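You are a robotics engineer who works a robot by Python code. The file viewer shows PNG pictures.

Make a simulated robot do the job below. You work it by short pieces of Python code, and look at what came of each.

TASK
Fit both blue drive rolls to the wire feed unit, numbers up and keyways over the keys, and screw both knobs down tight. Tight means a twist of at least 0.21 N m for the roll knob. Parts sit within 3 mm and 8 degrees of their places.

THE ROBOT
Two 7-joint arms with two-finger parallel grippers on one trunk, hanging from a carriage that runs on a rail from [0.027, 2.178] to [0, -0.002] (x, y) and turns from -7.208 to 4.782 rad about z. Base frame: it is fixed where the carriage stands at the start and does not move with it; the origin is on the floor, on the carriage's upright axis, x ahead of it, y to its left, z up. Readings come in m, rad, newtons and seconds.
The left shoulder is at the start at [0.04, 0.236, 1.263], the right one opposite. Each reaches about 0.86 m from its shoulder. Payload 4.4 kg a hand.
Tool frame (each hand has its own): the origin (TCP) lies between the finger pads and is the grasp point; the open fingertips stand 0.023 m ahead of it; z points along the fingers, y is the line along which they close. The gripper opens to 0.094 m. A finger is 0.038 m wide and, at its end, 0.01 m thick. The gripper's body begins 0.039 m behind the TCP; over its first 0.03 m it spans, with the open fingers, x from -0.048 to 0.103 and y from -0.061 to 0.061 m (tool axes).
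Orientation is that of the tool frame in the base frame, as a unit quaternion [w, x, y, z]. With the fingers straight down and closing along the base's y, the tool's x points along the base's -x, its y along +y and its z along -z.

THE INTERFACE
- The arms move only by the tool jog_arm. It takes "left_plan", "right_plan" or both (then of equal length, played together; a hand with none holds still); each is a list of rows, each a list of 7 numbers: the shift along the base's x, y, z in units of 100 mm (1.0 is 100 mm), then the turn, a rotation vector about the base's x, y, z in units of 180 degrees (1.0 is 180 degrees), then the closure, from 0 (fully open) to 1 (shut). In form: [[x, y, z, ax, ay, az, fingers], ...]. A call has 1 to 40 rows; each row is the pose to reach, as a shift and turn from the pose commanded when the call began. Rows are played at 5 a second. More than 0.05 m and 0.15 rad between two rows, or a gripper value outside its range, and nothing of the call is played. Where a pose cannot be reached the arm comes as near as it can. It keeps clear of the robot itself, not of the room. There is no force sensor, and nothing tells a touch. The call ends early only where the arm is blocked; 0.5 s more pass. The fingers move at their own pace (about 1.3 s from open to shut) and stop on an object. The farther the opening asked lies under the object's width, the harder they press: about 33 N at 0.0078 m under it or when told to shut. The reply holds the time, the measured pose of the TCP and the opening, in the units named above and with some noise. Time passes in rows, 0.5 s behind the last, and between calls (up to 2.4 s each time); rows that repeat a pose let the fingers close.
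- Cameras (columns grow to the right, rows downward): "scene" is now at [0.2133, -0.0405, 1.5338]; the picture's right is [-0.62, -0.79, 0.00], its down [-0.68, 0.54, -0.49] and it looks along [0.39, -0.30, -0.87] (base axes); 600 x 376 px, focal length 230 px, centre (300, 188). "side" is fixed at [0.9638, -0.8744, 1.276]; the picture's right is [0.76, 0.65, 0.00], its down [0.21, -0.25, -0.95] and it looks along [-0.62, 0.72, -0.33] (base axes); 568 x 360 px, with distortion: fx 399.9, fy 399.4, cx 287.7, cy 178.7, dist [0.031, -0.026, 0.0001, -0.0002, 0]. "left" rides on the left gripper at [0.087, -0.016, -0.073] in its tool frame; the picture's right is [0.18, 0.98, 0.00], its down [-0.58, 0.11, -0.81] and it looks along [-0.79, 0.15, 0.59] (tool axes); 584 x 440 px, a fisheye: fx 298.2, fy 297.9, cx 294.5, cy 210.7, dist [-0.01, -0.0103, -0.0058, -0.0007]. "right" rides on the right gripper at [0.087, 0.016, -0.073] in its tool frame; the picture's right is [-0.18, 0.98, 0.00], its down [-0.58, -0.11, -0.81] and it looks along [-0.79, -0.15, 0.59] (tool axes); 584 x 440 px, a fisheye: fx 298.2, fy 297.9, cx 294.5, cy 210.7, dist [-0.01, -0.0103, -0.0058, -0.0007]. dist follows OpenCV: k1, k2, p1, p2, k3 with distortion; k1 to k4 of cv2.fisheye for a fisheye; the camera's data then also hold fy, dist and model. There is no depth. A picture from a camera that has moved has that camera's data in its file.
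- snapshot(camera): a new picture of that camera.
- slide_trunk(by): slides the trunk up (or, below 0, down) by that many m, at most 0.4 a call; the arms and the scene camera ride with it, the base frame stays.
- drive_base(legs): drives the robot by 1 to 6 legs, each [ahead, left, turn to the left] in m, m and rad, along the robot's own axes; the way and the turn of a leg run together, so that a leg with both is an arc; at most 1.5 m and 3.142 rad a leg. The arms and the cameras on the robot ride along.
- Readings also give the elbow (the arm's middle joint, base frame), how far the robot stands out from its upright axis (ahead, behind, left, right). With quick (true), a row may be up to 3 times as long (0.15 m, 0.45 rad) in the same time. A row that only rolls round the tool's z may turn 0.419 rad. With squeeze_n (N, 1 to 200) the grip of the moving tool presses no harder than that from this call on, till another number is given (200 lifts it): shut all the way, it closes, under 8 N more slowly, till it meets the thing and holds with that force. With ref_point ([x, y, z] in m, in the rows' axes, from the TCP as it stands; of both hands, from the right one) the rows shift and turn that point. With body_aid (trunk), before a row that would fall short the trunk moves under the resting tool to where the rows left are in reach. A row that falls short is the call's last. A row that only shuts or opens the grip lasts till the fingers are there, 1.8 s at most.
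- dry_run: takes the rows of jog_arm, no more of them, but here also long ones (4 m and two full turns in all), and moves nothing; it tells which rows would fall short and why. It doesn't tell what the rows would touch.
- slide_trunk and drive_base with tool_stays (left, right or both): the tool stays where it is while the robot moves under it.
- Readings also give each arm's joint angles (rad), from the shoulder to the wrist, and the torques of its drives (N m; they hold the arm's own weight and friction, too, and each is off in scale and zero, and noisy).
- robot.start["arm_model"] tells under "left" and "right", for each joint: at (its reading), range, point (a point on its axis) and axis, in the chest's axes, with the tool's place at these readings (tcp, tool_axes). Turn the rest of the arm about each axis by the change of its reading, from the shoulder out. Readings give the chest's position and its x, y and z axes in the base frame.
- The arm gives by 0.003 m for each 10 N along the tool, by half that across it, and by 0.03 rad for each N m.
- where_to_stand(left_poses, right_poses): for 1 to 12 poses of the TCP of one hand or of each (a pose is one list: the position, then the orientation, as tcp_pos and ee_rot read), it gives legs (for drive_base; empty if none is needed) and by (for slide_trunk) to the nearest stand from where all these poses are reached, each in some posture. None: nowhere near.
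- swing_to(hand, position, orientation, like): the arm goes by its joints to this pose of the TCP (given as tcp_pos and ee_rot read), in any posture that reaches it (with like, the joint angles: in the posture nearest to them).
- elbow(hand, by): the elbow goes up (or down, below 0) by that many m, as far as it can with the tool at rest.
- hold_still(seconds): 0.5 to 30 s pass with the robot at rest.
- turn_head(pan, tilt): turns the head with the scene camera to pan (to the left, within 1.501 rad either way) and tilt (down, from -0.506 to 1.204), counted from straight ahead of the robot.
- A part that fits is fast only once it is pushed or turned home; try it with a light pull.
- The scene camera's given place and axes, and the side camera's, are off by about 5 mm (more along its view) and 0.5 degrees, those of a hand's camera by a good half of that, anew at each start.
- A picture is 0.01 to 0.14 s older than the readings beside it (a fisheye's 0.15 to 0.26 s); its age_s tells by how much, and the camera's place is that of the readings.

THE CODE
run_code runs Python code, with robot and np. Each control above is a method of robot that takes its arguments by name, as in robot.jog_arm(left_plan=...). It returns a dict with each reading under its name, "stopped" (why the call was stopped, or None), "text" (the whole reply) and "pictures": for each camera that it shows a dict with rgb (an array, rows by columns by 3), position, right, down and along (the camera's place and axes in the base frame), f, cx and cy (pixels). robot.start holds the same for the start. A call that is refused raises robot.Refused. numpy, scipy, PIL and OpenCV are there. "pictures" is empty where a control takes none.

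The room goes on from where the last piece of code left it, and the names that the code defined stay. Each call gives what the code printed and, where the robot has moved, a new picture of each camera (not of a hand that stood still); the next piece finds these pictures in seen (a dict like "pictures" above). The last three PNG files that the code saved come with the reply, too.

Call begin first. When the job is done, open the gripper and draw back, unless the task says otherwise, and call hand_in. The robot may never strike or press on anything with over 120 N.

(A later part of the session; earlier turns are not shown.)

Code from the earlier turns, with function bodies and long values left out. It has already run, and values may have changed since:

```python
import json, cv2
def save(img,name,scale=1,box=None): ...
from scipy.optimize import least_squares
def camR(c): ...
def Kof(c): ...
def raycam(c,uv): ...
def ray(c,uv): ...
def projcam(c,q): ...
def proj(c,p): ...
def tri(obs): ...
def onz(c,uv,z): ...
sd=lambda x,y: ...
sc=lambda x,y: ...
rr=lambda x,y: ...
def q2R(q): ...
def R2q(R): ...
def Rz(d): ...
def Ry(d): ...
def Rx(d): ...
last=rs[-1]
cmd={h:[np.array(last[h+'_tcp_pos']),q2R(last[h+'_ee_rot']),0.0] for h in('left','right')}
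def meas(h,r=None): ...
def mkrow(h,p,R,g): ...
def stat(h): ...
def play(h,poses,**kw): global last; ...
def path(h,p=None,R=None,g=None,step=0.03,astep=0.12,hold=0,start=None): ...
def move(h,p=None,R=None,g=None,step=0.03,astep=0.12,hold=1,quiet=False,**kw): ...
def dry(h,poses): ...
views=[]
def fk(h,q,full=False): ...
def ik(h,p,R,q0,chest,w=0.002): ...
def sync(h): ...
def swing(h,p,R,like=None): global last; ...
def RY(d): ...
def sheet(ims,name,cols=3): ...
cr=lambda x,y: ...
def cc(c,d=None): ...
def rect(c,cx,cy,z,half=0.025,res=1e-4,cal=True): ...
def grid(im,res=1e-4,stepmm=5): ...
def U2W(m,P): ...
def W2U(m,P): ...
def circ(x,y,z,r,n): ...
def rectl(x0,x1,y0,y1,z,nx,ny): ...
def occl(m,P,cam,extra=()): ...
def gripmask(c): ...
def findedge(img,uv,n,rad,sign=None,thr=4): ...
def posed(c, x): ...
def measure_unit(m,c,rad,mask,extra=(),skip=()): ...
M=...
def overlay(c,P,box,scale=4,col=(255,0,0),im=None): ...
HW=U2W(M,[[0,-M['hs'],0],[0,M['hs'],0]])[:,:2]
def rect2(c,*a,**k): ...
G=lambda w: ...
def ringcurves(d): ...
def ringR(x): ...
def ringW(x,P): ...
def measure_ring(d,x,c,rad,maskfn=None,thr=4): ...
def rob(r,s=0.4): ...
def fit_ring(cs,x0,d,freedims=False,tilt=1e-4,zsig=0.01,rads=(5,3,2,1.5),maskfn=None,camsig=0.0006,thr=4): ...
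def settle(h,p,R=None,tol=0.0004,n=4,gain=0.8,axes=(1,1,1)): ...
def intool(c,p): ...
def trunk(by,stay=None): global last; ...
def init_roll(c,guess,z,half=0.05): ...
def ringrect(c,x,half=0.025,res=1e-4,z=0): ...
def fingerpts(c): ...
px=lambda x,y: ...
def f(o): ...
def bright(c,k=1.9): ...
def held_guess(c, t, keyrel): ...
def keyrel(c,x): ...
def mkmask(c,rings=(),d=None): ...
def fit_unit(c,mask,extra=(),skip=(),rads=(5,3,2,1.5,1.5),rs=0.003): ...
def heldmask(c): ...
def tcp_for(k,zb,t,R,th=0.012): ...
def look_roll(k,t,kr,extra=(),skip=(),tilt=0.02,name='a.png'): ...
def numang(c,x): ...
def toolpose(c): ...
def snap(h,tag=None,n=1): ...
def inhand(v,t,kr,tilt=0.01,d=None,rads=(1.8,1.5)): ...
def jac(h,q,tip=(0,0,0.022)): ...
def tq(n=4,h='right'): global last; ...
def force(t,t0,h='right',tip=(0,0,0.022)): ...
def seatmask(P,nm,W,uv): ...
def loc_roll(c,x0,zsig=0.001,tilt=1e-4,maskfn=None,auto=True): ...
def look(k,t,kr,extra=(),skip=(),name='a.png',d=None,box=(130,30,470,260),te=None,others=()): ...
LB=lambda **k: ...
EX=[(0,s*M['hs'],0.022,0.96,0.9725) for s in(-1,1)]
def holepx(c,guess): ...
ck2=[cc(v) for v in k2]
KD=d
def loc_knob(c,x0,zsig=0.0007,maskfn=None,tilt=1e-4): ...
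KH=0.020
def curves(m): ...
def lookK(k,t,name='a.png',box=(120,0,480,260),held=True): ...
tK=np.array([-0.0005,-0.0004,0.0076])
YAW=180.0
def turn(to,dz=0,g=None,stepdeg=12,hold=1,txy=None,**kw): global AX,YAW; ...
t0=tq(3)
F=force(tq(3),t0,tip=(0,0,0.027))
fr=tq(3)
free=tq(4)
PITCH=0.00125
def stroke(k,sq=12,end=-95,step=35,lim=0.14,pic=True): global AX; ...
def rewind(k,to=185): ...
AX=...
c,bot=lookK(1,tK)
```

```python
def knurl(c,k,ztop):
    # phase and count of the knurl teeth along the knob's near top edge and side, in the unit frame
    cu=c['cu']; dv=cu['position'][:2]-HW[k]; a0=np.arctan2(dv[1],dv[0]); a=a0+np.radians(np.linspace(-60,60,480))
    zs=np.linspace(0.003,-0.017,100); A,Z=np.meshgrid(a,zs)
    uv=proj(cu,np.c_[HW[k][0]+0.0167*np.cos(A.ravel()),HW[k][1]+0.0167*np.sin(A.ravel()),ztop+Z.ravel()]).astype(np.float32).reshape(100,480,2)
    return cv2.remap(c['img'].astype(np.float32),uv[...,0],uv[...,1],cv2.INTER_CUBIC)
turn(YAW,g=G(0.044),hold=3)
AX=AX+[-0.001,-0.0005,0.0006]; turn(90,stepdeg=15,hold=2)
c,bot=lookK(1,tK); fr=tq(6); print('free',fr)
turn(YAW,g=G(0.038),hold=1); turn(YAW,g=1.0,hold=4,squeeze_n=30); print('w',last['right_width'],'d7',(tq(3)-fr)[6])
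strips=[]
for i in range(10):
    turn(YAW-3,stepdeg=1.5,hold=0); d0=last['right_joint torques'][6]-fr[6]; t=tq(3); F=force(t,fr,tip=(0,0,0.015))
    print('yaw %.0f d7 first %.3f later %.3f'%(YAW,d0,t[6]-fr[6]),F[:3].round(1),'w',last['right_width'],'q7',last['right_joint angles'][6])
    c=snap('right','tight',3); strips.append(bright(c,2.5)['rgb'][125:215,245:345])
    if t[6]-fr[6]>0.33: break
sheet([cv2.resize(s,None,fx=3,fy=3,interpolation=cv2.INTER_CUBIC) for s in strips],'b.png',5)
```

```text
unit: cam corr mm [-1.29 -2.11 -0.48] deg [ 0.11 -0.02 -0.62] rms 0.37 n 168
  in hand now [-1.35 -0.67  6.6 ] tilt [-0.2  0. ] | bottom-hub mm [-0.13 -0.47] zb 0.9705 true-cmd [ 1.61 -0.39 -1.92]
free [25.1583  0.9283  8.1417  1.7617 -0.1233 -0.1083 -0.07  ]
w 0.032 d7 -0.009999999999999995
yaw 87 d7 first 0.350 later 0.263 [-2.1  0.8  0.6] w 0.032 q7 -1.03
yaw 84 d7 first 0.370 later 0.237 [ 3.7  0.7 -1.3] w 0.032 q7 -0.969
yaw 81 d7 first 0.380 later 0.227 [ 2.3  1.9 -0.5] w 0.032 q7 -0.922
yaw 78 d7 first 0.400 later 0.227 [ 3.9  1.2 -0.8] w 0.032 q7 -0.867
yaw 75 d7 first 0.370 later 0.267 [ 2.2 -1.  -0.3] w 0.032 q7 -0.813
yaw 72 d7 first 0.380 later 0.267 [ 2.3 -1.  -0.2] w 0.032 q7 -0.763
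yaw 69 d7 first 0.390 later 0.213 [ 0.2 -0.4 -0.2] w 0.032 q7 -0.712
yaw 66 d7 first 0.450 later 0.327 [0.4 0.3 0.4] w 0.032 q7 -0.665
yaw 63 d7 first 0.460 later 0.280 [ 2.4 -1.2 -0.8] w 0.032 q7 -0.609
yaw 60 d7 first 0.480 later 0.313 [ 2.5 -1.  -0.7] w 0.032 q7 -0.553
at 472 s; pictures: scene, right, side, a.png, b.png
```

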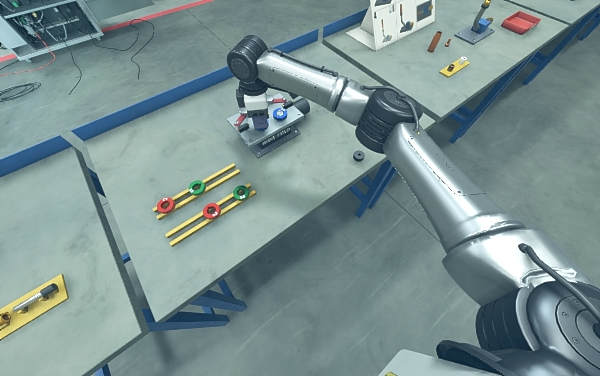

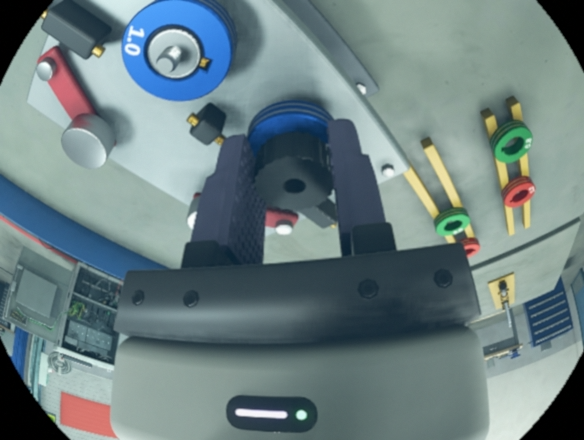

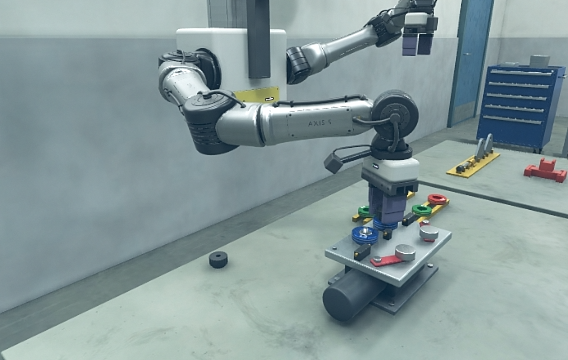

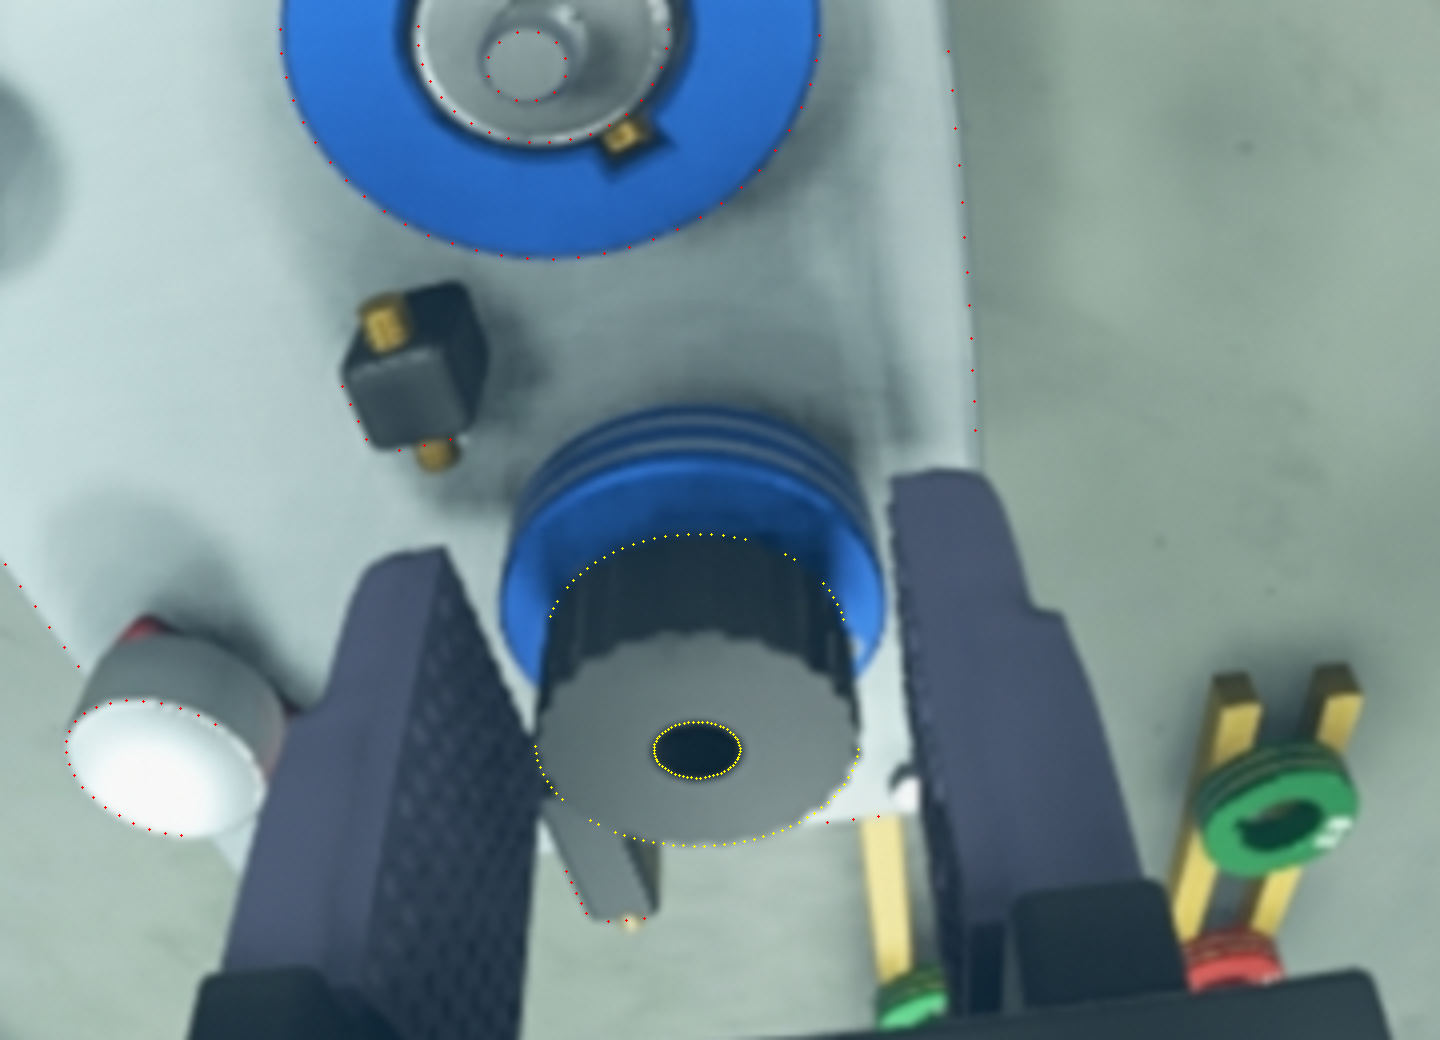

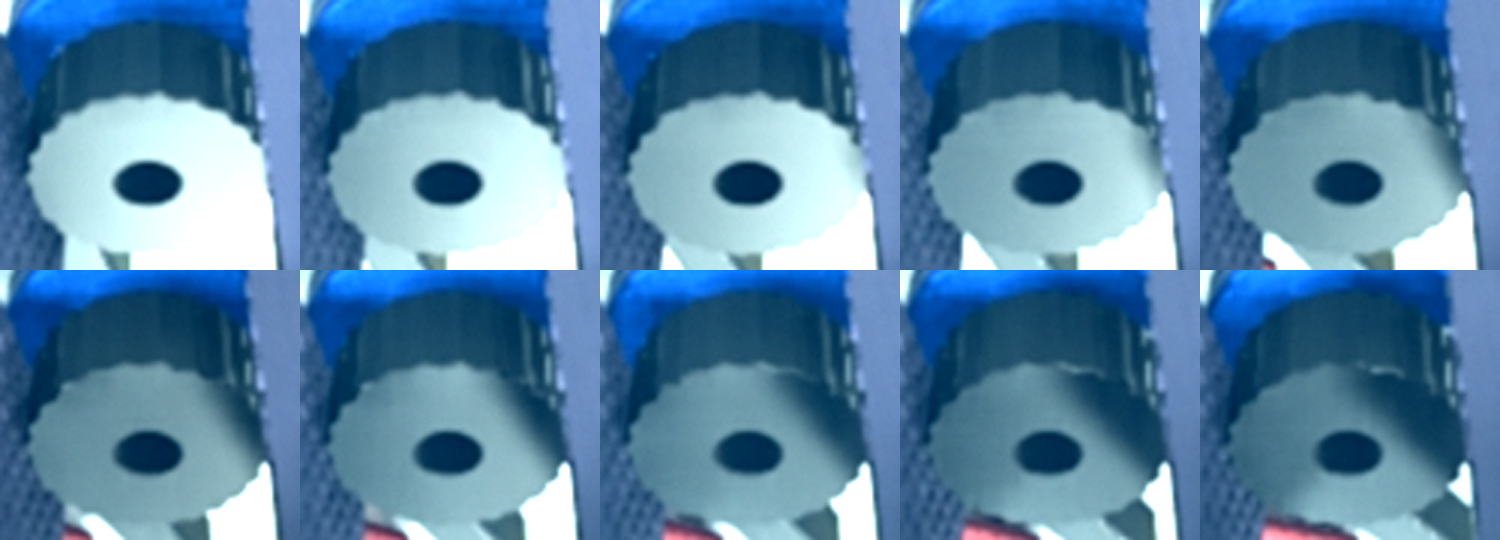

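```python
turn(YAW,g=G(0.046),hold=4)
turn(YAW,dz=0.03,hold=1)
fr2=tq(5); print(fr2[6],fr[6])
for i in range(5):
    turn(YAW-3,stepdeg=1.5,hold=0); d0=last['right_joint torques'][6]-fr[6]; t=tq(3)
    print('free air: yaw %.0f d7 first %.3f later %.3f'%(YAW,d0,t[6]-fr[6]))
KNOBS=[1]
turn(YAW,g=0.0,hold=2)
c=snap('right','chk',3)
ex=EX+[(0,M['hs'],0.017,0.9725,0.993)]
cu,W=fit_unit(c,mkmask(c,[]),ex,('fl0','fl1','hub1','stud1'))
x,m_=loc_knob(cu,[*HW[1],0.992,0,0,0],zsig=0.003); print((x[:2]-HW[1])*1e3)
print('height from hole on axis', [ (z,(onz(cu,proj(cu,x[:3]),z)[0,:2]-HW[1]).round(4)) for z in (0.991,0.992,0.993)])
s2=snap('side',n=6); save(s2['rgb'],'b.png',10,(335,195,425,265))
```

```text
-0.078 -0.07
free air: yaw 57 d7 first 0.040 later -0.017
free air: yaw 54 d7 first 0.040 later -0.013
free air: yaw 51 d7 first 0.010 later 0.000
free air: yaw 48 d7 first 0.010 later -0.013
free air: yaw 45 d7 first 0.020 later -0.013
unit: cam corr mm [ 1.1   0.43 -0.04] deg [ 0.04 -0.01 -0.03] rms 0.26 n 244
knob [ 0.6748 -0.267   0.9928] rms 0.27 n 142
[-0.4271 -0.3612]
height from hole on axis [(0.991, array([0.0008, 0.0005])), (0.992, array([0.0001, 0.    ])), (0.993, array([-0.0006, -0.0005]))]
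at 489 s; pictures: scene, right, side, b.png
```

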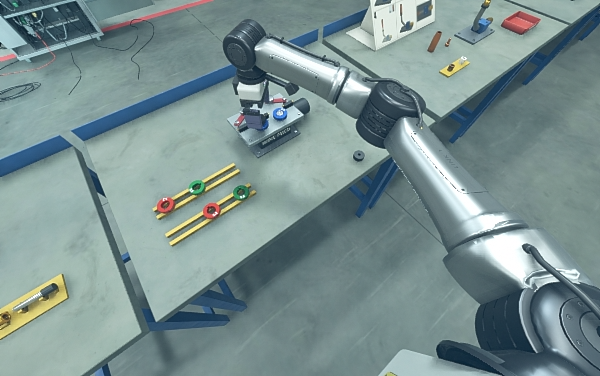

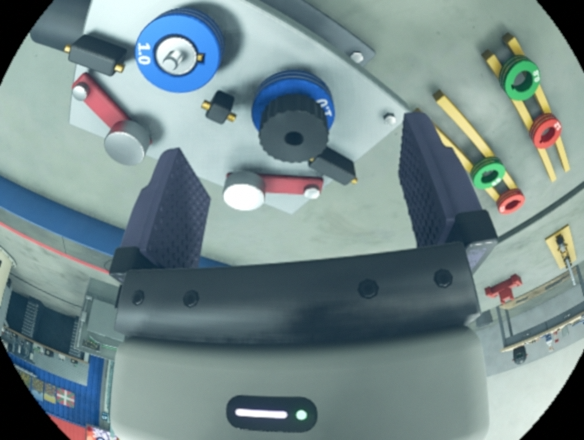

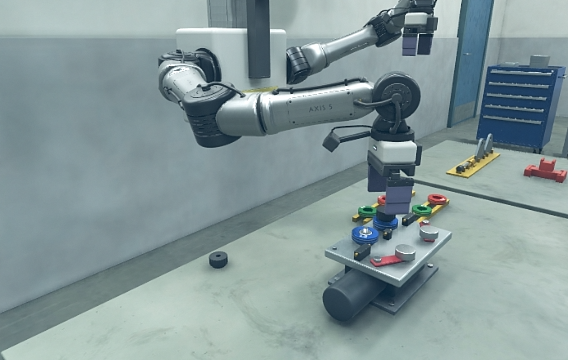

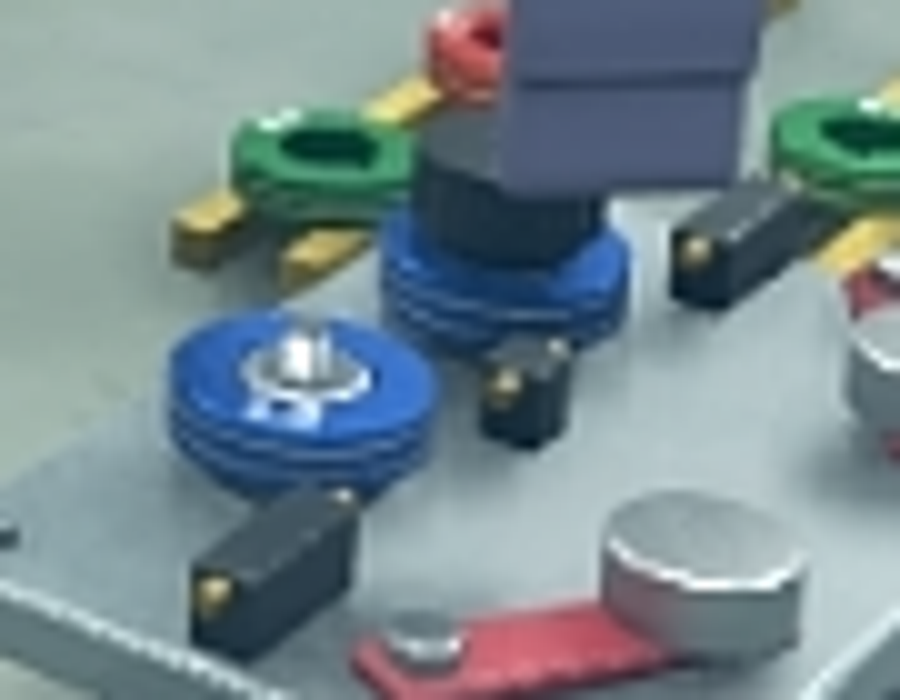

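```python
move('right',cmd['right'][0]+[-0.01,0,0.03],step=0.015,hold=0,quiet=True)
ps=path('right',[0.449,-0.466,1.04],RY(45)); dry('right',ps+path('right',[0.449,-0.466,0.907],RY(45),start=ps[-1]))
move('right',[0.449,-0.466,1.04],RY(45),g=G(0.052),step=0.025,hold=0,quiet=True)
move('right',[0.449,-0.466,0.955],step=0.015,hold=3); print(last['right_elbow'])
c=snap('right','knob1',3); k1=[c]
xK,m_=loc_knob(cc(c),[0.447,-0.466,0.8985,0,0,0])
move('right',[xK[0],xK[1],0.945],RY(135),astep=0.14,hold=3)
k1.append(snap('right','knob1',3))
x,_=loc_knob(cc(k1[1]),xK)
xK,_,D,ms,e=fit_ring([cc(v) for v in k1],xK,KD,rads=(3,2,1.5),zsig=0.001); print(xK,e)
```

```text
every row is in reach
right t 495.1 p [ 0.4487 -0.4661  0.9529] err mm [-0.3 -0.1 -2.1] rot err deg [ 0.26 -0.02  0.03] w 0.0522 q [1.038, 1.328, -1.147, 1.836, 1.431, -1.511, -0.302] tq [13.0, 8.78, 9.98, 1.22, -0.1, -0.14, -0.08] stop None
[0.1502, -0.5893, 1.1393]
knob [ 0.4459 -0.464   0.8985] rms 0.18 n 144
right t 498.2 p [ 0.4477 -0.4637  0.9443] err mm [ 1.77  0.32 -0.7 ] rot err deg [-0.   -0.    0.08] w 0.0522 q [1.124, 1.339, -1.257, 1.845, 1.442, -1.484, -1.864] tq [13.06, 7.56, 9.77, 0.9, -0.12, -0.09, -0.04] stop None
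knob [ 0.4451 -0.4628  0.8988] rms 0.22 n 145
[ 0.4455 -0.4638  0.8992 -0.      0.      0.0813] 0.21535345847501655
at 498 s; pictures: scene, right, side
```

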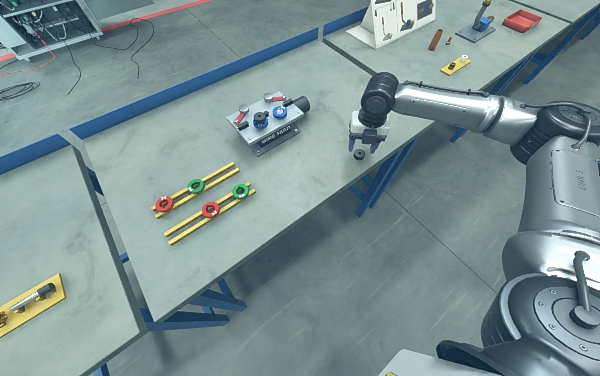

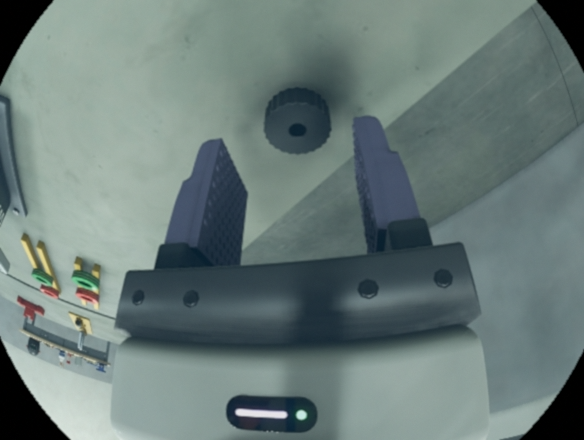

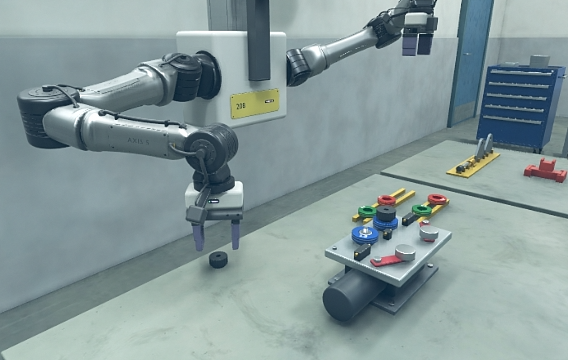

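```python
Rk=RY(135); ok=False
move('right',[xK[0]-0.0008,xK[1],0.930],step=0.008,hold=2,quiet=True)
c=snap('right','knob1',3); x,m_=loc_knob(cc(c),xK); t=intool(c,x[:3]); print(t*1e3)
if np.hypot(*t[:2])<0.004 and len(m_[0])>90:
    move('right',cmd['right'][0]+Rk.apply([t[0],t[1]+0.0005,0])*0.6+[0,0,-(t[2]-0.008)],step=0.005,hold=2)
    c=snap('right','knob1',3); x,m_=loc_knob(cc(c),xK); t=intool(c,x[:3]); print(t*1e3)
    ok=np.hypot(*t[:2])<0.003 and len(m_[0])>80
if ok:
    move('right',cmd['right'][0]+Rk.apply([t[0],t[1]+0.0005,0])*0.4,g=G(0.039),hold=2,quiet=True)
    move('right',g=1.0,hold=5,squeeze_n=25)
    hk=[snap('right','heldK',3)]
    move('right',cmd['right'][0]+[0,0,0.02],step=0.005,hold=0,quiet=True)
    move('right',cmd['right'][0]+[0.02,0,0.11],step=0.025,hold=2)
    hk.append(snap('right','heldK',3))
    ims=[];T=[]
    for v in hk:
        x_,ti,n,ke,kn,m_,e=inhand(v,[0.0,-0.0006,0.008],0,d=KD,rads=(4,3,2,1.5),tilt=0.003); print(ti*1e3,np.degrees(n[:2]),e); T.append(ti)
        ims.append(overlay(bright(cc(v),1.3),ringW(x_,ringcurves(KD)[0])[m_[0]],(220,100,380,230),4))
    sheet(ims,'a.png',2)
```

```text
knob [ 0.4466 -0.4635  0.8991] rms 0.21 n 142
[-0.0352  1.0978 29.243 ]
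right t 500.6 p [ 0.4458 -0.4644  0.909 ] err mm [1.77 0.02 0.24] rot err deg [-0.   -0.    0.08] w 0.0522 q [1.065, 1.325, -1.281, 1.824, 1.403, -1.407, -1.864] tq [13.03, 8.1, 9.74, 1.23, -0.15, -0.15, -0.06] stop None
knob [ 0.4441 -0.4631  0.8995] rms 0.23 n 134
[-1.6677 -0.5367 10.1273]
right t 504.0 p [ 0.4458 -0.4644  0.909 ] err mm [ 2.23 -0.46  0.24] rot err deg [-0.   -0.    0.08] w 0.0326 q [1.065, 1.325, -1.281, 1.824, 1.403, -1.407, -1.864] tq [12.54, 7.84, 9.62, 1.02, -0.13, -0.11, -0.08] stop None
right t 506.9 p [ 0.4631 -0.464   1.0387] err mm [-0.47 -0.06 -0.06] rot err deg [0.04 0.11 0.08] w 0.0326 q [1.239, 1.306, -1.127, 1.813, 1.517, -1.709, -1.873] tq [13.08, 5.8, 9.73, 0.62, -0.2, 0.0, -0.07] stop None
[ 0.7451 -0.1424  7.8311] [-0.124  0.128] 0.17309790285432852
[ 0.6635 -0.1733  7.8605] [-0.0817  0.074 ] 0.1943050060889176
at 507 s; pictures: scene, right, side, a.png
```

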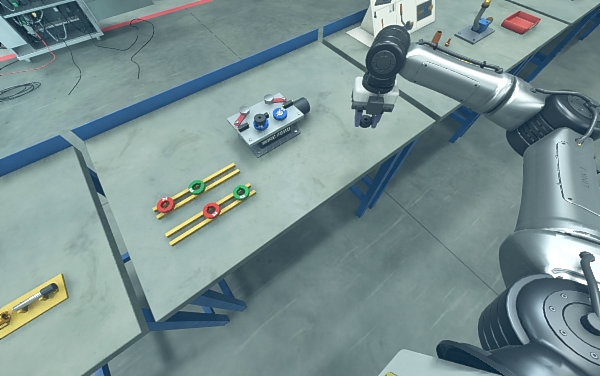

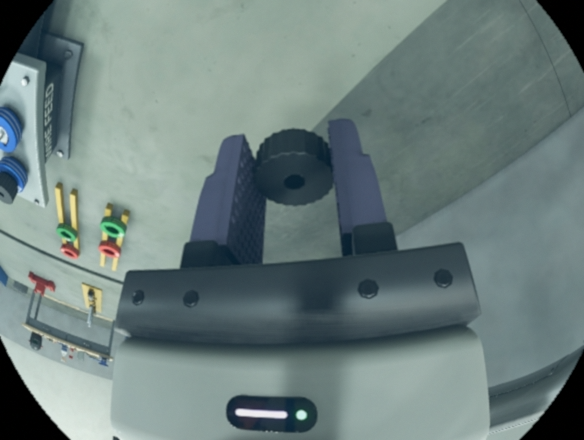

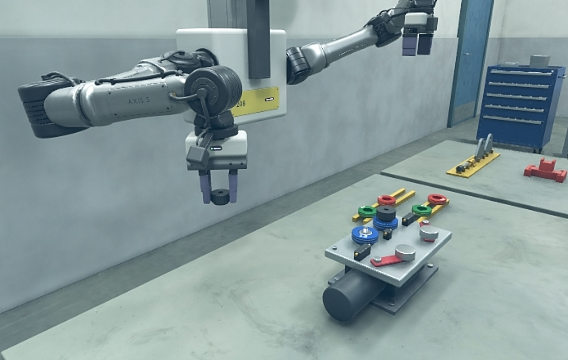

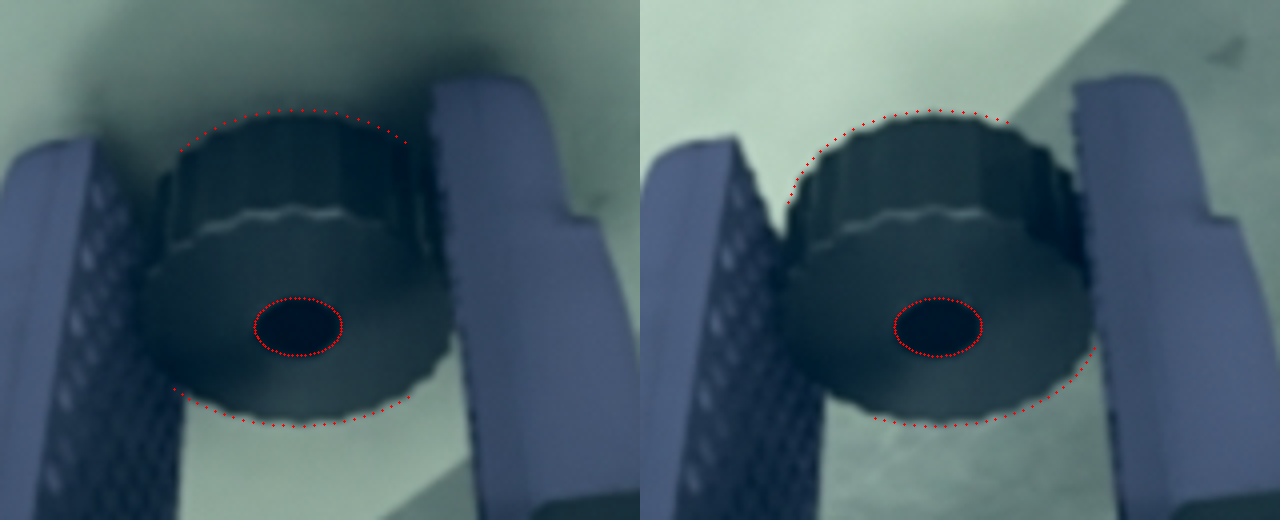

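```python
ims=[]
for v in hk+[c]:
  for t0_ in ([0.0007,-0.0002,0.0078],[-0.0017,-0.0006,0.0101]):
    xg=held_guess(v,t0_,0); x_,_,_,ms_,e=fit_ring([cc(v)],xg,KD,zsig=0.01,tilt=0.002,rads=(3,2,1.5),maskfn=heldmask(v))
    idx,ed,n,w=ms_[0]; P_,_,nm=ringcurves(KD); r=((proj(cc(v),ringW(x_,P_[idx]))-ed)*n).sum(1)
    print(intool(v,x_[:3])*1e3,round(e,3),{k:(round(r[nm[idx]==k].mean(),2),int((nm[idx]==k).sum())) for k in('ot','ob','it')})
  ims.append(overlay(cc(v),ringW(x_,P_)[idx],(240,110,350,220),5))
sheet(ims,'a.png',3)
```

```text
[2.4651 0.2008 6.1964] 0.156 {'ot': (np.float64(-0.04), 22), 'ob': (np.float64(0.53), 2), 'it': (np.float64(0.06), 60)}
[2.908  0.2799 5.81  ] 0.171 {'ot': (np.float64(-0.07), 25), 'ob': (np.float64(0.29), 5), 'it': (np.float64(0.05), 60)}
[2.3618 0.1353 6.2816] 0.185 {'ot': (np.float64(-0.11), 26), 'ob': (np.float64(0.07), 11), 'it': (np.float64(0.14), 60)}
[1.9529 0.0563 6.6633] 0.186 {'ot': (np.float64(-0.11), 27), 'ob': (np.float64(0.06), 16), 'it': (np.float64(0.14), 60)}
[ 0.8118 -0.0849  7.788 ] 0.213 {'ot': (np.float64(-0.03), 47), 'ob': (np.float64(0.02), 27), 'it': (np.float64(0.06), 60)}
[ 0.5335 -0.113   8.0507] 0.219 {'ot': (np.float64(-0.02), 48), 'ob': (np.float64(0.03), 27), 'it': (np.float64(0.05), 60)}
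at 507 s; pictures: a.png
```

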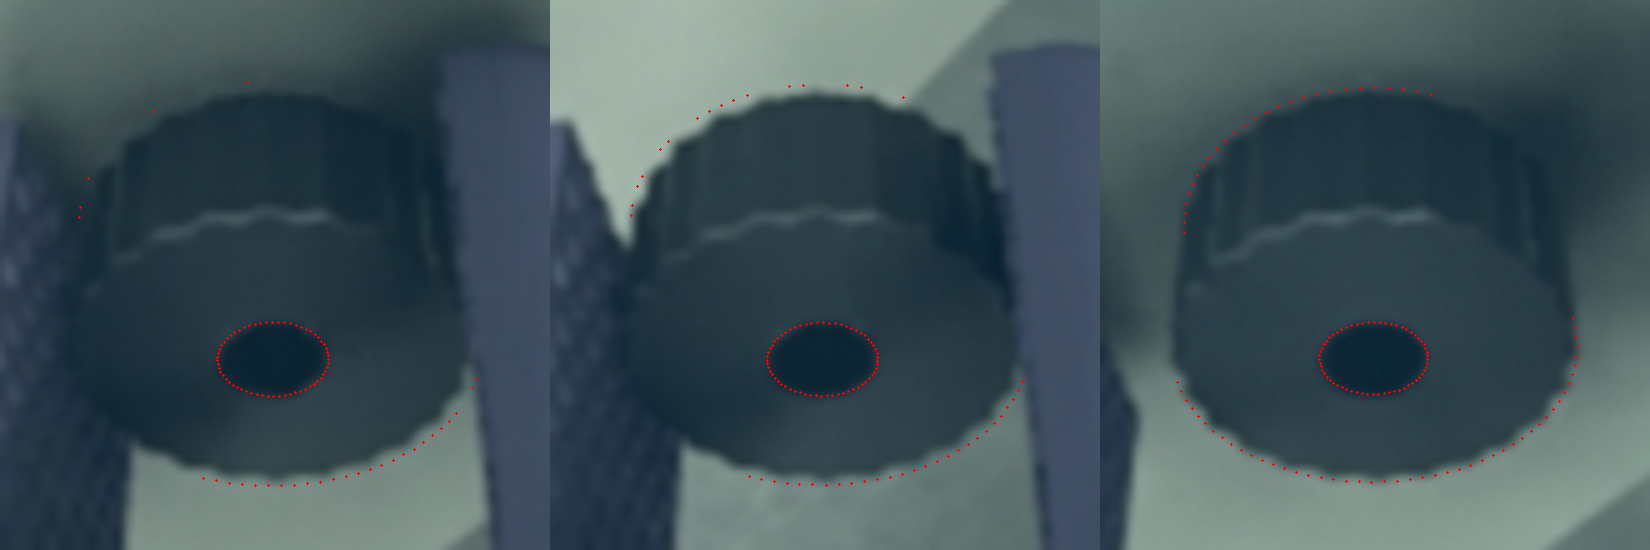

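```python
v=hk[1]; v0=[w for w in views if w['tag']=='heldK'][1]
for w in (v0,v):
    g=w['img'].mean(-1)
    print('top',g[122:136,293:296].mean(1).round(0)); print('bottom',g[200:213,296:299].mean(1).round(0)); print('hole',g[170:196,293:296].mean(1).round(0))
for t0_ in ([-0.0017,-0.0006,0.0101],):
    x_=held_guess(v,t0_,0)
    for it in range(4):
        idx,ed,n,w=measure_ring(KD,x_,cc(v),3,heldmask(v)); P_,_,nm=ringcurves(KD); r=((proj(cc(v),ringW(x_,P_[idx]))-ed)*n).sum(1)
        print(intool(v,x_[:3])*1e3,np.degrees(x_[3:5]),{k:(round(r[nm[idx]==k].mean(),2),int((nm[idx]==k).sum())) for k in('ot','ob','it')})
        if it==0: print(ed[nm[idx]=='ob'][::3].round(1),ed[nm[idx]=='ot'][::3].round(1))
        x_=fit_ring([cc(v)],x_,KD,zsig=0.01,tilt=0.002,rads=(3,),maskfn=heldmask(v))[0]
print(KD)
```

```text
top [168. 167. 167. 167. 168. 169. 172. 167. 132.  85.  55.  51.  52.  52.]
bottom [125. 126. 127. 128. 128. 128. 129. 130. 135. 141. 141. 138. 137.]
hole [111. 111. 112. 114. 115. 115. 108.  76.  40.  27.  29.  30.  30.  30.  30.  30.  30.  30.  30.  29.  31.  57.  94. 115. 123. 123.]
top [151. 151. 150. 151. 150. 138. 109.  70.  54.  56.  57.  57.  57.  57.]
bottom [ 67.  67.  66.  65.  71.  91. 111. 122. 123. 121. 122. 123. 125.]
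hole [58. 59. 59. 57. 49. 37. 34. 34. 34. 34. 34. 34. 33. 33. 33. 33. 32. 33. 39. 50. 60. 64. 65. 66. 66. 66.]
[-1.7 -0.6 10.1] [0. 0.] {'ot': (np.float64(-0.29), 27), 'ob': (np.float64(0.02), 27), 'it': (np.float64(0.03), 60)}
[[286.5 128.9]
 [278.6 131.3]
 [271.4 134.1]
 [265.2 138. ]
 [260.9 143.1]
 [317.7 135.2]
 [311.1 131.4]
 [303.3 128.8]
 [294.9 128.4]] [[272.1 200.4]
 [278.6 203.2]
 [285.8 204.7]
 [293.2 205.5]
 [300.7 204.6]
 [307.9 203.2]
 [314.7 201.1]
 [321.  198.4]
 [326.1 194.3]]
[1.6708 0.0143 6.9118] [-0.0018 -0.0044] {'ot': (np.float64(-1.39), 26), 'ob': (np.float64(-1.82), 26), 'it': (np.float64(-0.3), 60)}
[1.9363 0.0555 6.6576] [-0.0038 -0.0091] {'ot': (np.float64(-1.48), 26), 'ob': (np.float64(-1.97), 26), 'it': (np.float64(-0.33), 60)}
[1.9751 0.0673 6.6185] [-0.0055 -0.0132] {'ot': (np.float64(-1.49), 26), 'ob': (np.float64(-1.97), 27), 'it': (np.float64(-0.33), 60)}
{'Ro': np.float64(0.016601363168857606), 'Ri': np.float64(0.004415106294528654), 't': np.float64(0.014644126349753086), 'kw': 0, 'kr': 0}
at 507 s; pictures: none, as the robot has not moved
```

```python
def fit_ring(cs,x0,d,freedims=False,tilt=1e-4,zsig=0.01,rads=(5,3,2,1.5),maskfn=None,camsig=0.0006,thr=4):
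    x=np.array(x0,float); d=dict(d); ks=[k for k in d if d[k]] if freedims else []; D=np.zeros((len(cs),6)); xi=x.copy(); asig=0.05 if d.get('kw') else 1e-4
    for rad in rads:
        ms=[measure_ring(d,x,posed(c,D[i]),rad,maskfn,thr) for i,c in enumerate(cs)]
        d0=np.array([d[k] for k in ks])
        def f(y):
            dd={**d,**dict(zip(ks,y[6:6+len(ks)]))}; W=ringW(y[:6],ringcurves(dd)[0]); DD=y[6+len(ks):].reshape(-1,3)
            return np.r_[np.concatenate([rob(((proj(posed(c,np.r_[DD[i],0,0,0]),W[ms[i][0]])-ms[i][1])*ms[i][2]).sum(1)*ms[i][3]) for i,c in enumerate(cs)]),
                (y[3:5]-xi[3:5])/tilt,(y[2]-xi[2])/zsig,(y[5]-xi[5])/asig,DD.ravel()/(camsig if len(cs)>1 else 1e-6),(y[6:6+len(ks)]-d0)/0.002]
        s=least_squares(f,np.r_[x,d0,D[:,:3].ravel()],x_scale=1e-3,max_nfev=15)
        x=s.x[:6]; d.update(zip(ks,s.x[6:6+len(ks)])); D[:,:3]=s.x[6+len(ks):].reshape(-1,3)
    return x,d,D,ms,np.std(s.fun)
x,d,D,ms,e=fit_ring(ck2,[0.4989,-0.3722,0.8985,0,0,0],KD,True,rads=(2,1.5)); print(x,d); KD=d
for v in [w for w in views if w['tag']=='heldK']+[c]:
    x_,_,_,ms_,e=fit_ring([cc(v)],held_guess(v,[-0.001,-0.0006,0.009],0),KD,zsig=0.01,tilt=0.002,rads=(4,3,2,1.5),maskfn=heldmask(v))
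    print(v['id'],intool(v,x_[:3])*1e3,round(e,3))
```

```text
[ 0.4989 -0.3722  0.8985 -0.      0.     -0.    ] {'Ro': np.float64(0.016595356609452386), 'Ri': np.float64(0.004413845489814327), 't': np.float64(0.01463870066465669), 'kw': 0, 'kr': 0}
79 [-0.1749 -0.4245  6.9963] 0.159
80 [-1.3315 -0.6508  8.1287] 0.258
121 [-1.7461 -0.6208 10.1862] 0.198
122 [-1.807  -0.6458 10.2175] 0.224
120 [-1.4546 -0.4928  9.9292] 0.227
at 507 s; pictures: none, as the robot has not moved
```

```python
tK=np.array([-0.0013,-0.0005,0.0097]); RI=RY(180)
move('right',[0.60,-0.37,1.07],RY(165),step=0.025,astep=0.14,hold=0,quiet=True)
move('right',tcp_for(0,1.03,tK,RI,KH)-[0.0012,-0.0005,0],RI,step=0.02,hold=0,quiet=True)
move('right',tcp_for(0,1.003,tK,RI,KH)-[0.0012,-0.0005,0],RI,step=0.008,hold=2)
c,bot=lookK(0,tK,'b.png')
move('right',cmd['right'][0]+np.r_[(HW[0]-bot[:2])*0.6,0.987-bot[2]],step=0.005,hold=2,quiet=True)
c,bot=lookK(0,tK)
move('right',cmd['right'][0]+np.r_[(HW[0]-bot[:2])*0.6,0.9855-bot[2]],step=0.005,hold=2,quiet=True)
c,bot=lookK(0,tK)
free=tq(5); print(free)
if np.hypot(*(HW[0]-bot[:2]))<0.0013:
  for i in range(11):
    move('right',cmd['right'][0]+[0,0,-0.0012],step=0.0012,hold=1,quiet=True)
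    F=force(tq(3),free,tip=(0,0,0.029)); print(i,'cmd',cmd['right'][0],'F',F.round(2))
    c,bot=lookK(0,tK)
    if F[2]>2.5: break
    move('right',cmd['right'][0]+np.r_[np.clip(F[:2]*0.0003,-0.0007,0.0007),0],hold=0,quiet=True)
```

```text
right t 511.4 p [ 0.6768 -0.3342  1.0316] err mm [ 2.19  0.54 -1.1 ] rot err deg [-0.23  0.    0.  ] w 0.0326 q [1.422, 0.599, -1.216, 0.998, 1.314, -1.728, -2.784] tq [25.63, 0.61, 7.97, 1.8, -0.11, -0.09, -0.11] stop None
unit: cam corr mm [ 0.54 -0.23 -0.02] deg [-0.09  0.09  0.03] rms 0.27 n 149
  in hand now [-1.67 -0.6  10.04] tilt [0.  0.2] | bottom-hub mm [ 2.18 -0.88] zb 1.0029 true-cmd [ 3.34 -1.21 -0.07]
unit: cam corr mm [ 0.79 -1.25 -0.21] deg [-0.13  0.03  0.14] rms 0.29 n 128
  in hand now [-1.48 -0.61  9.87] tilt [0.  0.2] | bottom-hub mm [-0.48 -0.84] zb 0.9864 true-cmd [ 1.96 -1.71 -0.72]
unit: cam corr mm [-0.51 -0.1  -0.3 ] deg [-0.07  0.08  0.04] rms 0.30 n 127
  in hand now [-1.41 -0.56  9.8 ] tilt [0.  0.3] | bottom-hub mm [ 0.32 -0.08] zb 0.9854 true-cmd [ 2.5  -1.44 -0.77]
[24.954  1.358  7.926  1.984 -0.118 -0.068 -0.076]
0 cmd [ 0.6736 -0.3337  1.0147] F [ 0.07  0.03 -0.05 -0.01]
unit: cam corr mm [-0.55 -0.07 -0.36] deg [-0.06  0.07  0.03] rms 0.28 n 128
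  in hand now [-1.38 -0.58  9.78] tilt [0.  0.2] | bottom-hub mm [-0.19 -0.32] zb 0.9854 true-cmd [ 1.98 -1.69  0.33]
1 cmd [ 0.6736 -0.3337  1.0135] F [-0.01  0.02 -0.14 -0.01]
unit: cam corr mm [ 0.04 -0.46  0.13] deg [-0.08  0.03  0.05] rms 0.31 n 127
  in hand now [-1.45 -0.57  9.84] tilt [0.  0.2] | bottom-hub mm [ 0.07 -0.  ] zb 0.9838 true-cmd [ 2.2  -1.38 -0.03]
2 cmd [ 0.6736 -0.3337  1.0123] F [ 0.04 -0.01 -0.06  0.  ]
unit: cam corr mm [ 0.8   0.4  -0.59] deg [-0.14  0.03  0.02] rms 0.31 n 123
  in hand now [-1.49 -0.6   9.87] tilt [0.1 0.1] | bottom-hub mm [ 0.02 -0.05] zb 0.9826 true-cmd [ 2.13 -1.45 -0.02]
3 cmd [ 0.6736 -0.3337  1.0111] F [ 0.04 -0.   -0.07 -0.  ]
unit: cam corr mm [ 0.5  -0.03  0.03] deg [-0.14 -0.04  0.11] rms 0.30 n 120
  in hand now [-1.48 -0.6   9.87] tilt [-0.1  0.2] | bottom-hub mm [ 0.03 -0.  ] zb 0.9815 true-cmd [ 2.16 -1.39  0.08]
4 cmd [ 0.6736 -0.3337  1.0099] F [ 0.01  0.03 -0.01 -0.01]
unit: cam corr mm [ 0.41 -0.89 -1.16] deg [-0.16 -0.05  0.08] rms 0.29 n 120
  in hand now [-1.45 -0.58  9.85] tilt [-0.1  0.2] | bottom-hub mm [0.06 0.04] zb 0.9800 true-cmd [ 2.16 -1.33 -0.24]
5 cmd [ 0.6736 -0.3337  1.0087] F [ 2.73 -1.4  -2.55  0.  ]
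unit: cam corr mm [ 0.45  0.98 -0.04] deg [-0.07 -0.05  0.06] rms 0.30 n 121
  in hand now [-1.61 -0.61 10.12] tilt [-0.   0.3] | bottom-hub mm [-0.08 -0.52] zb 0.9774 true-cmd [ 2.02 -1.87 -1.65]
6 cmd [ 0.6743 -0.3341  1.0075] F [-0.05 -0.07  0.12  0.03]
unit: cam corr mm [0.34 0.96 0.04] deg [-0.07 -0.07  0.05] rms 0.29 n 121
  in hand now [-1.62 -0.6  10.12] tilt [-0.1  0.4] | bottom-hub mm [-0.12 -0.55] zb 0.9773 true-cmd [ 1.31 -1.46 -0.49]
7 cmd [ 0.6743 -0.3341  1.0063] F [0.06 0.02 0.25 0.04]
unit: cam corr mm [0.35 0.95 0.02] deg [-0.07 -0.06  0.05] rms 0.28 n 121
  in hand now [-1.58 -0.61 10.07] tilt [-0.1  0.4] | bottom-hub mm [-0.12 -0.55] zb 0.9773 true-cmd [ 1.33 -1.44  0.71]
8 cmd [ 0.6743 -0.3341  1.0051] F [-2.95 -0.84  5.27  0.03]
unit: cam corr mm [0.57 0.27 0.09] deg [-0.1   0.04  0.1 ] rms 0.29 n 120
  in hand now [-1.6  -0.62 10.04] tilt [0.  0.3] | bottom-hub mm [-0.07 -0.53] zb 0.9773 true-cmd [ 1.35 -1.41  1.85]
at 539 s; pictures: scene, right, side, b.png, a.png
```

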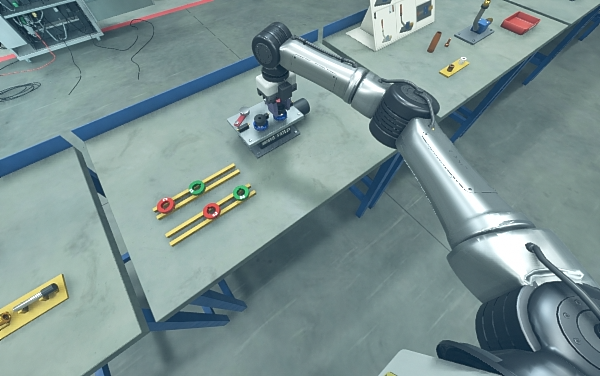

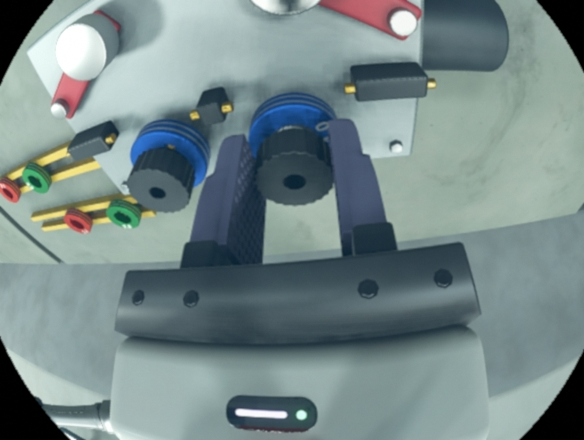

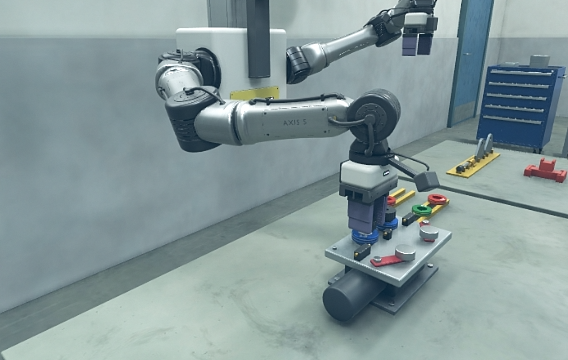

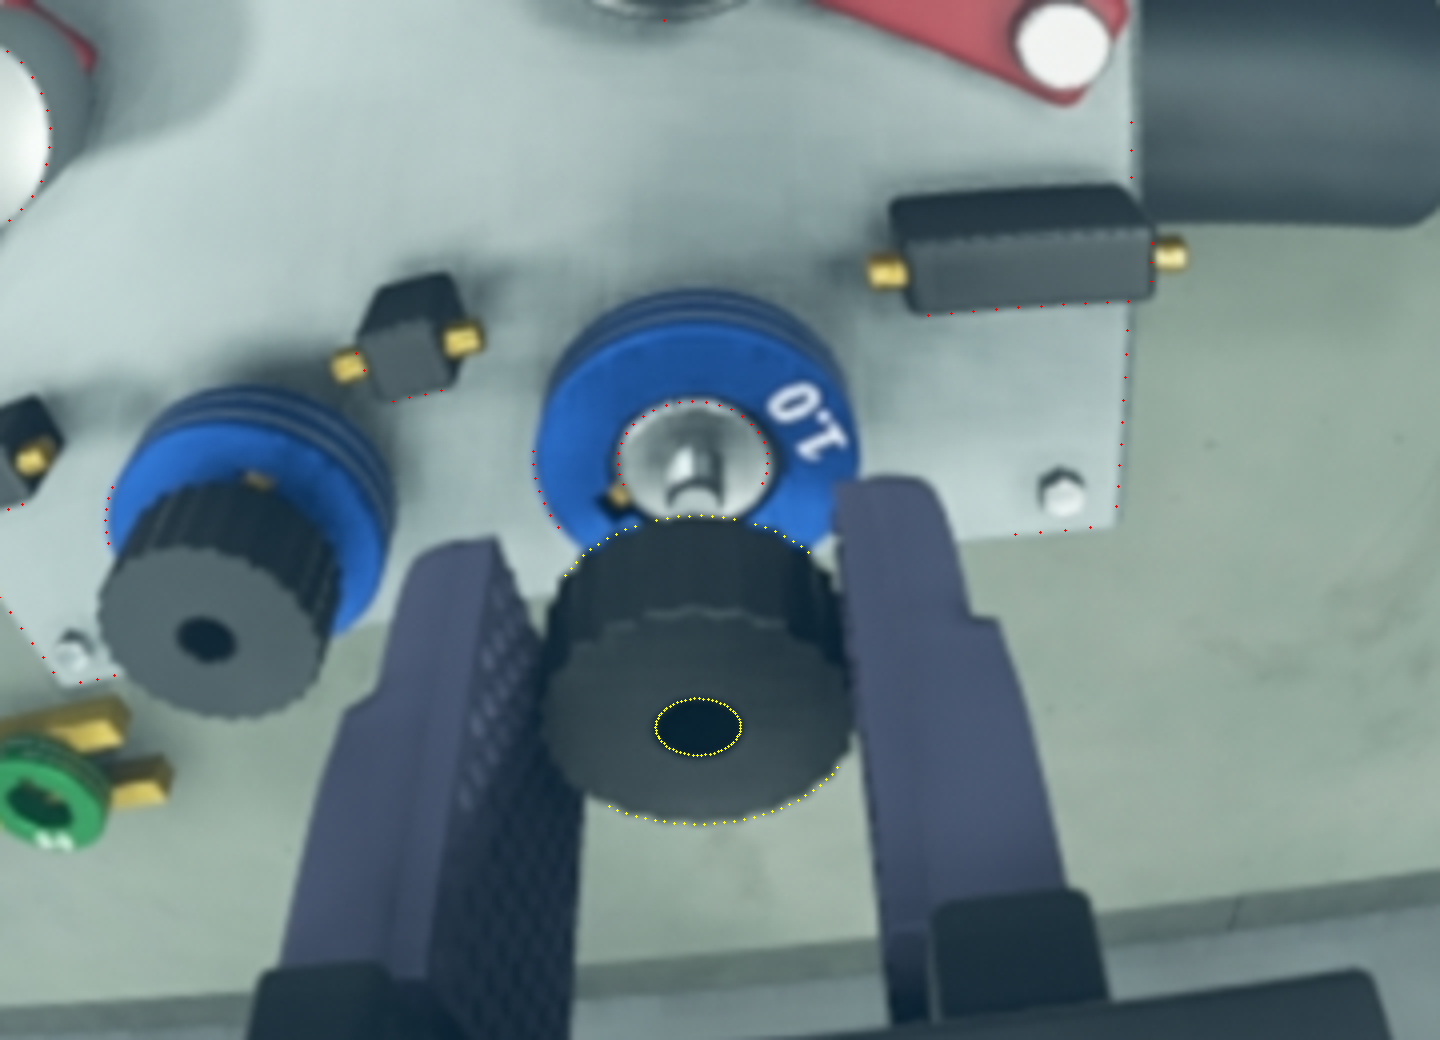

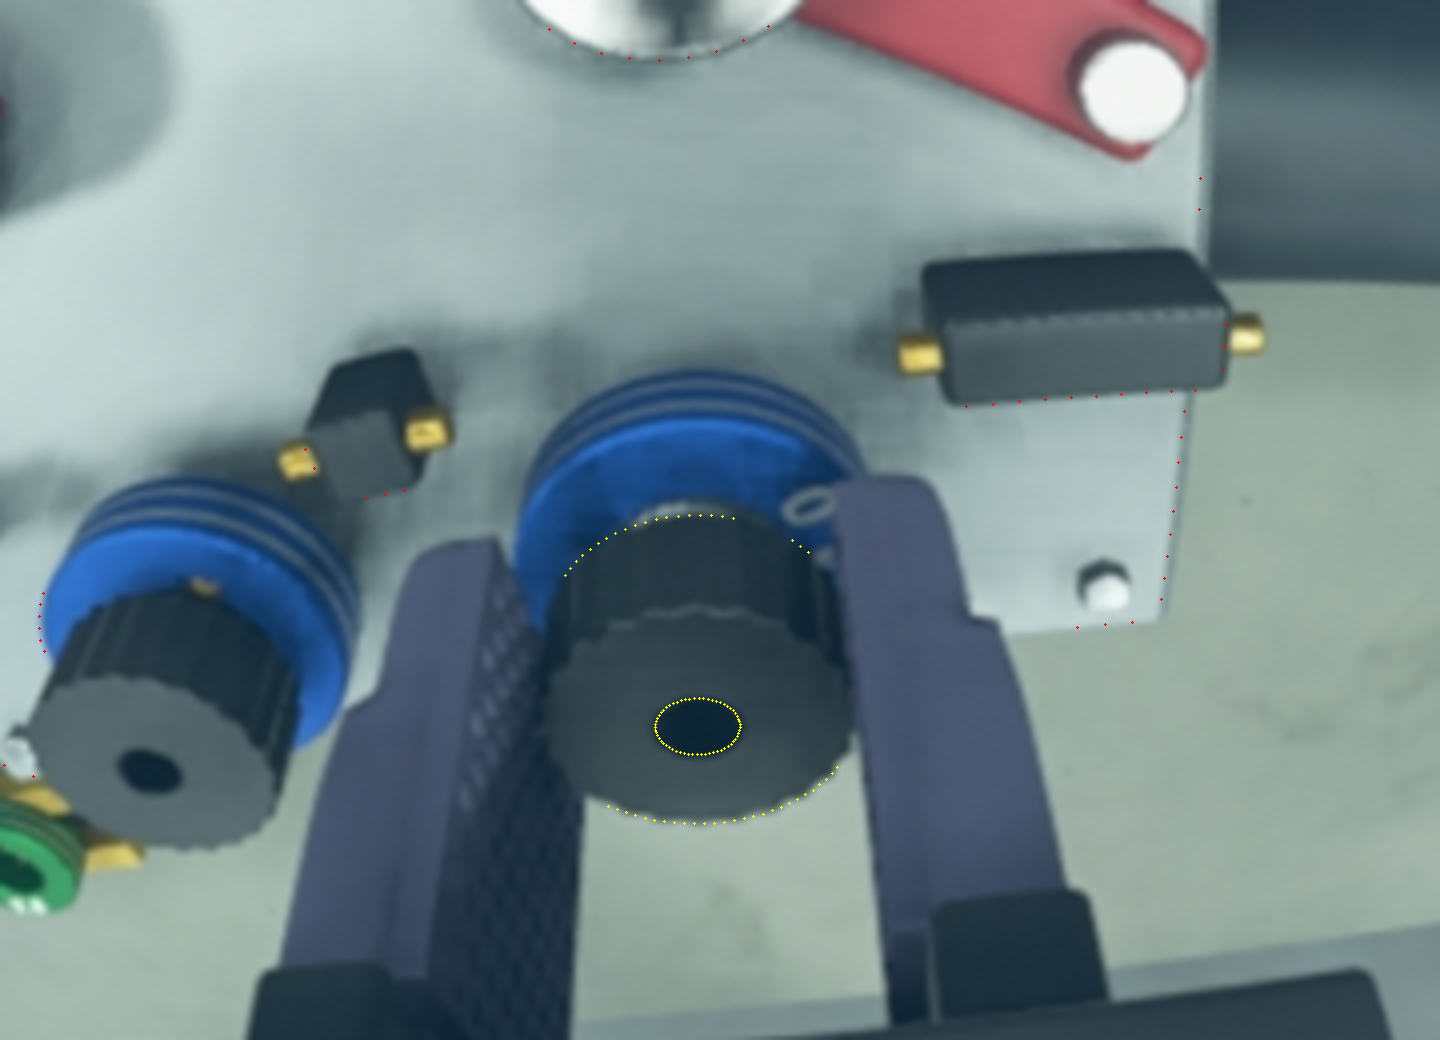

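```python
move('right',cmd['right'][0]+[-0.0004,-0.0001,0.0006],hold=0,quiet=True)
YAW=180.0; AX=cmd['right'][0]+RY(YAW).apply([tK[0],tK[1],0])
for i in range(7):
    if not turn(YAW-40,dz=-PITCH*40/360,stepdeg=8): break
    t=tq(2); F=force(t,free,tip=(0,0,0.029)); print('yaw',YAW,'F',F.round(2),'d7 %.3f'%(t[6]-free[6]),'q',last['right_joint angles'],'w',last['right_width'])
    if abs(t[6]-free[6])>0.15: break
    AX=AX+np.r_[np.clip(F[:2]*0.00012,-0.0004,0.0004),0]
c,bot=lookK(0,tK); t0=tq(3)
turn(YAW,dz=0.0028); F=force(tq(3),t0,tip=(0,0,0.029)); print('pull',F.round(2)); c,bot=lookK(0,tK)
turn(YAW,dz=-0.002); print(last['right_elbow'])
```

```text
yaw 140.0 F [ 0.86 -1.02  4.29  0.02] d7 0.026 q [1.361, 0.6, -1.18, 1.016, 1.279, -1.705, -2.077] w 0.0328
yaw 100.0 F [0.25 0.98 4.33 0.01] d7 0.021 q [1.356, 0.6, -1.157, 1.018, 1.267, -1.719, -1.382] w 0.0328
yaw 60.0 F [ 1.87 -1.52  2.23 -0.09] d7 -0.074 q [1.325, 0.59, -1.086, 1.023, 1.215, -1.751, -0.695] w 0.0328
yaw 20.0 F [ 1.8  -1.51  2.18 -0.06] d7 -0.034 q [1.292, 0.581, -1.026, 1.028, 1.169, -1.766, -0.003] w 0.0328
yaw -20.0 F [-2.13  0.88  3.95  0.01] d7 0.036 q [1.262, 0.557, -0.942, 1.019, 1.1, -1.805, 0.67] w 0.0328
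yaw -60.0 F [-1.95 -1.79  5.54 -0.02] d7 0.026 q [1.244, 0.543, -0.888, 1.021, 1.056, -1.829, 1.363] w 0.0324
yaw -100.0 F [-1.82 -2.25  3.3  -0.01] d7 0.036 q [1.215, 0.522, -0.817, 1.021, 0.99, -1.854, 2.04] w 0.0324
unit: cam corr mm [0.65 0.04 0.18] deg [-0.    0.11  0.02] rms 0.28 n 83
  in hand now [-2.13 -0.77 10.48] tilt [0.1 0.2] | bottom-hub mm [0.09 0.05] zb 0.9761 true-cmd [ 1.79 -0.52  1.1 ]
pull [ 3.51  0.68 -9.79 -0.04]
unit: cam corr mm [0.42 0.74 0.76] deg [0.01 0.11 0.04] rms 0.29 n 82
  in hand now [-2.22 -0.7  10.51] tilt [0.1 0.3] | bottom-hub mm [0.1  0.05] zb 0.9761 true-cmd [ 2.   -0.24 -1.71]
[0.3613, -0.3995, 1.0948]
at 560 s; pictures: scene, right, side, a.png
```

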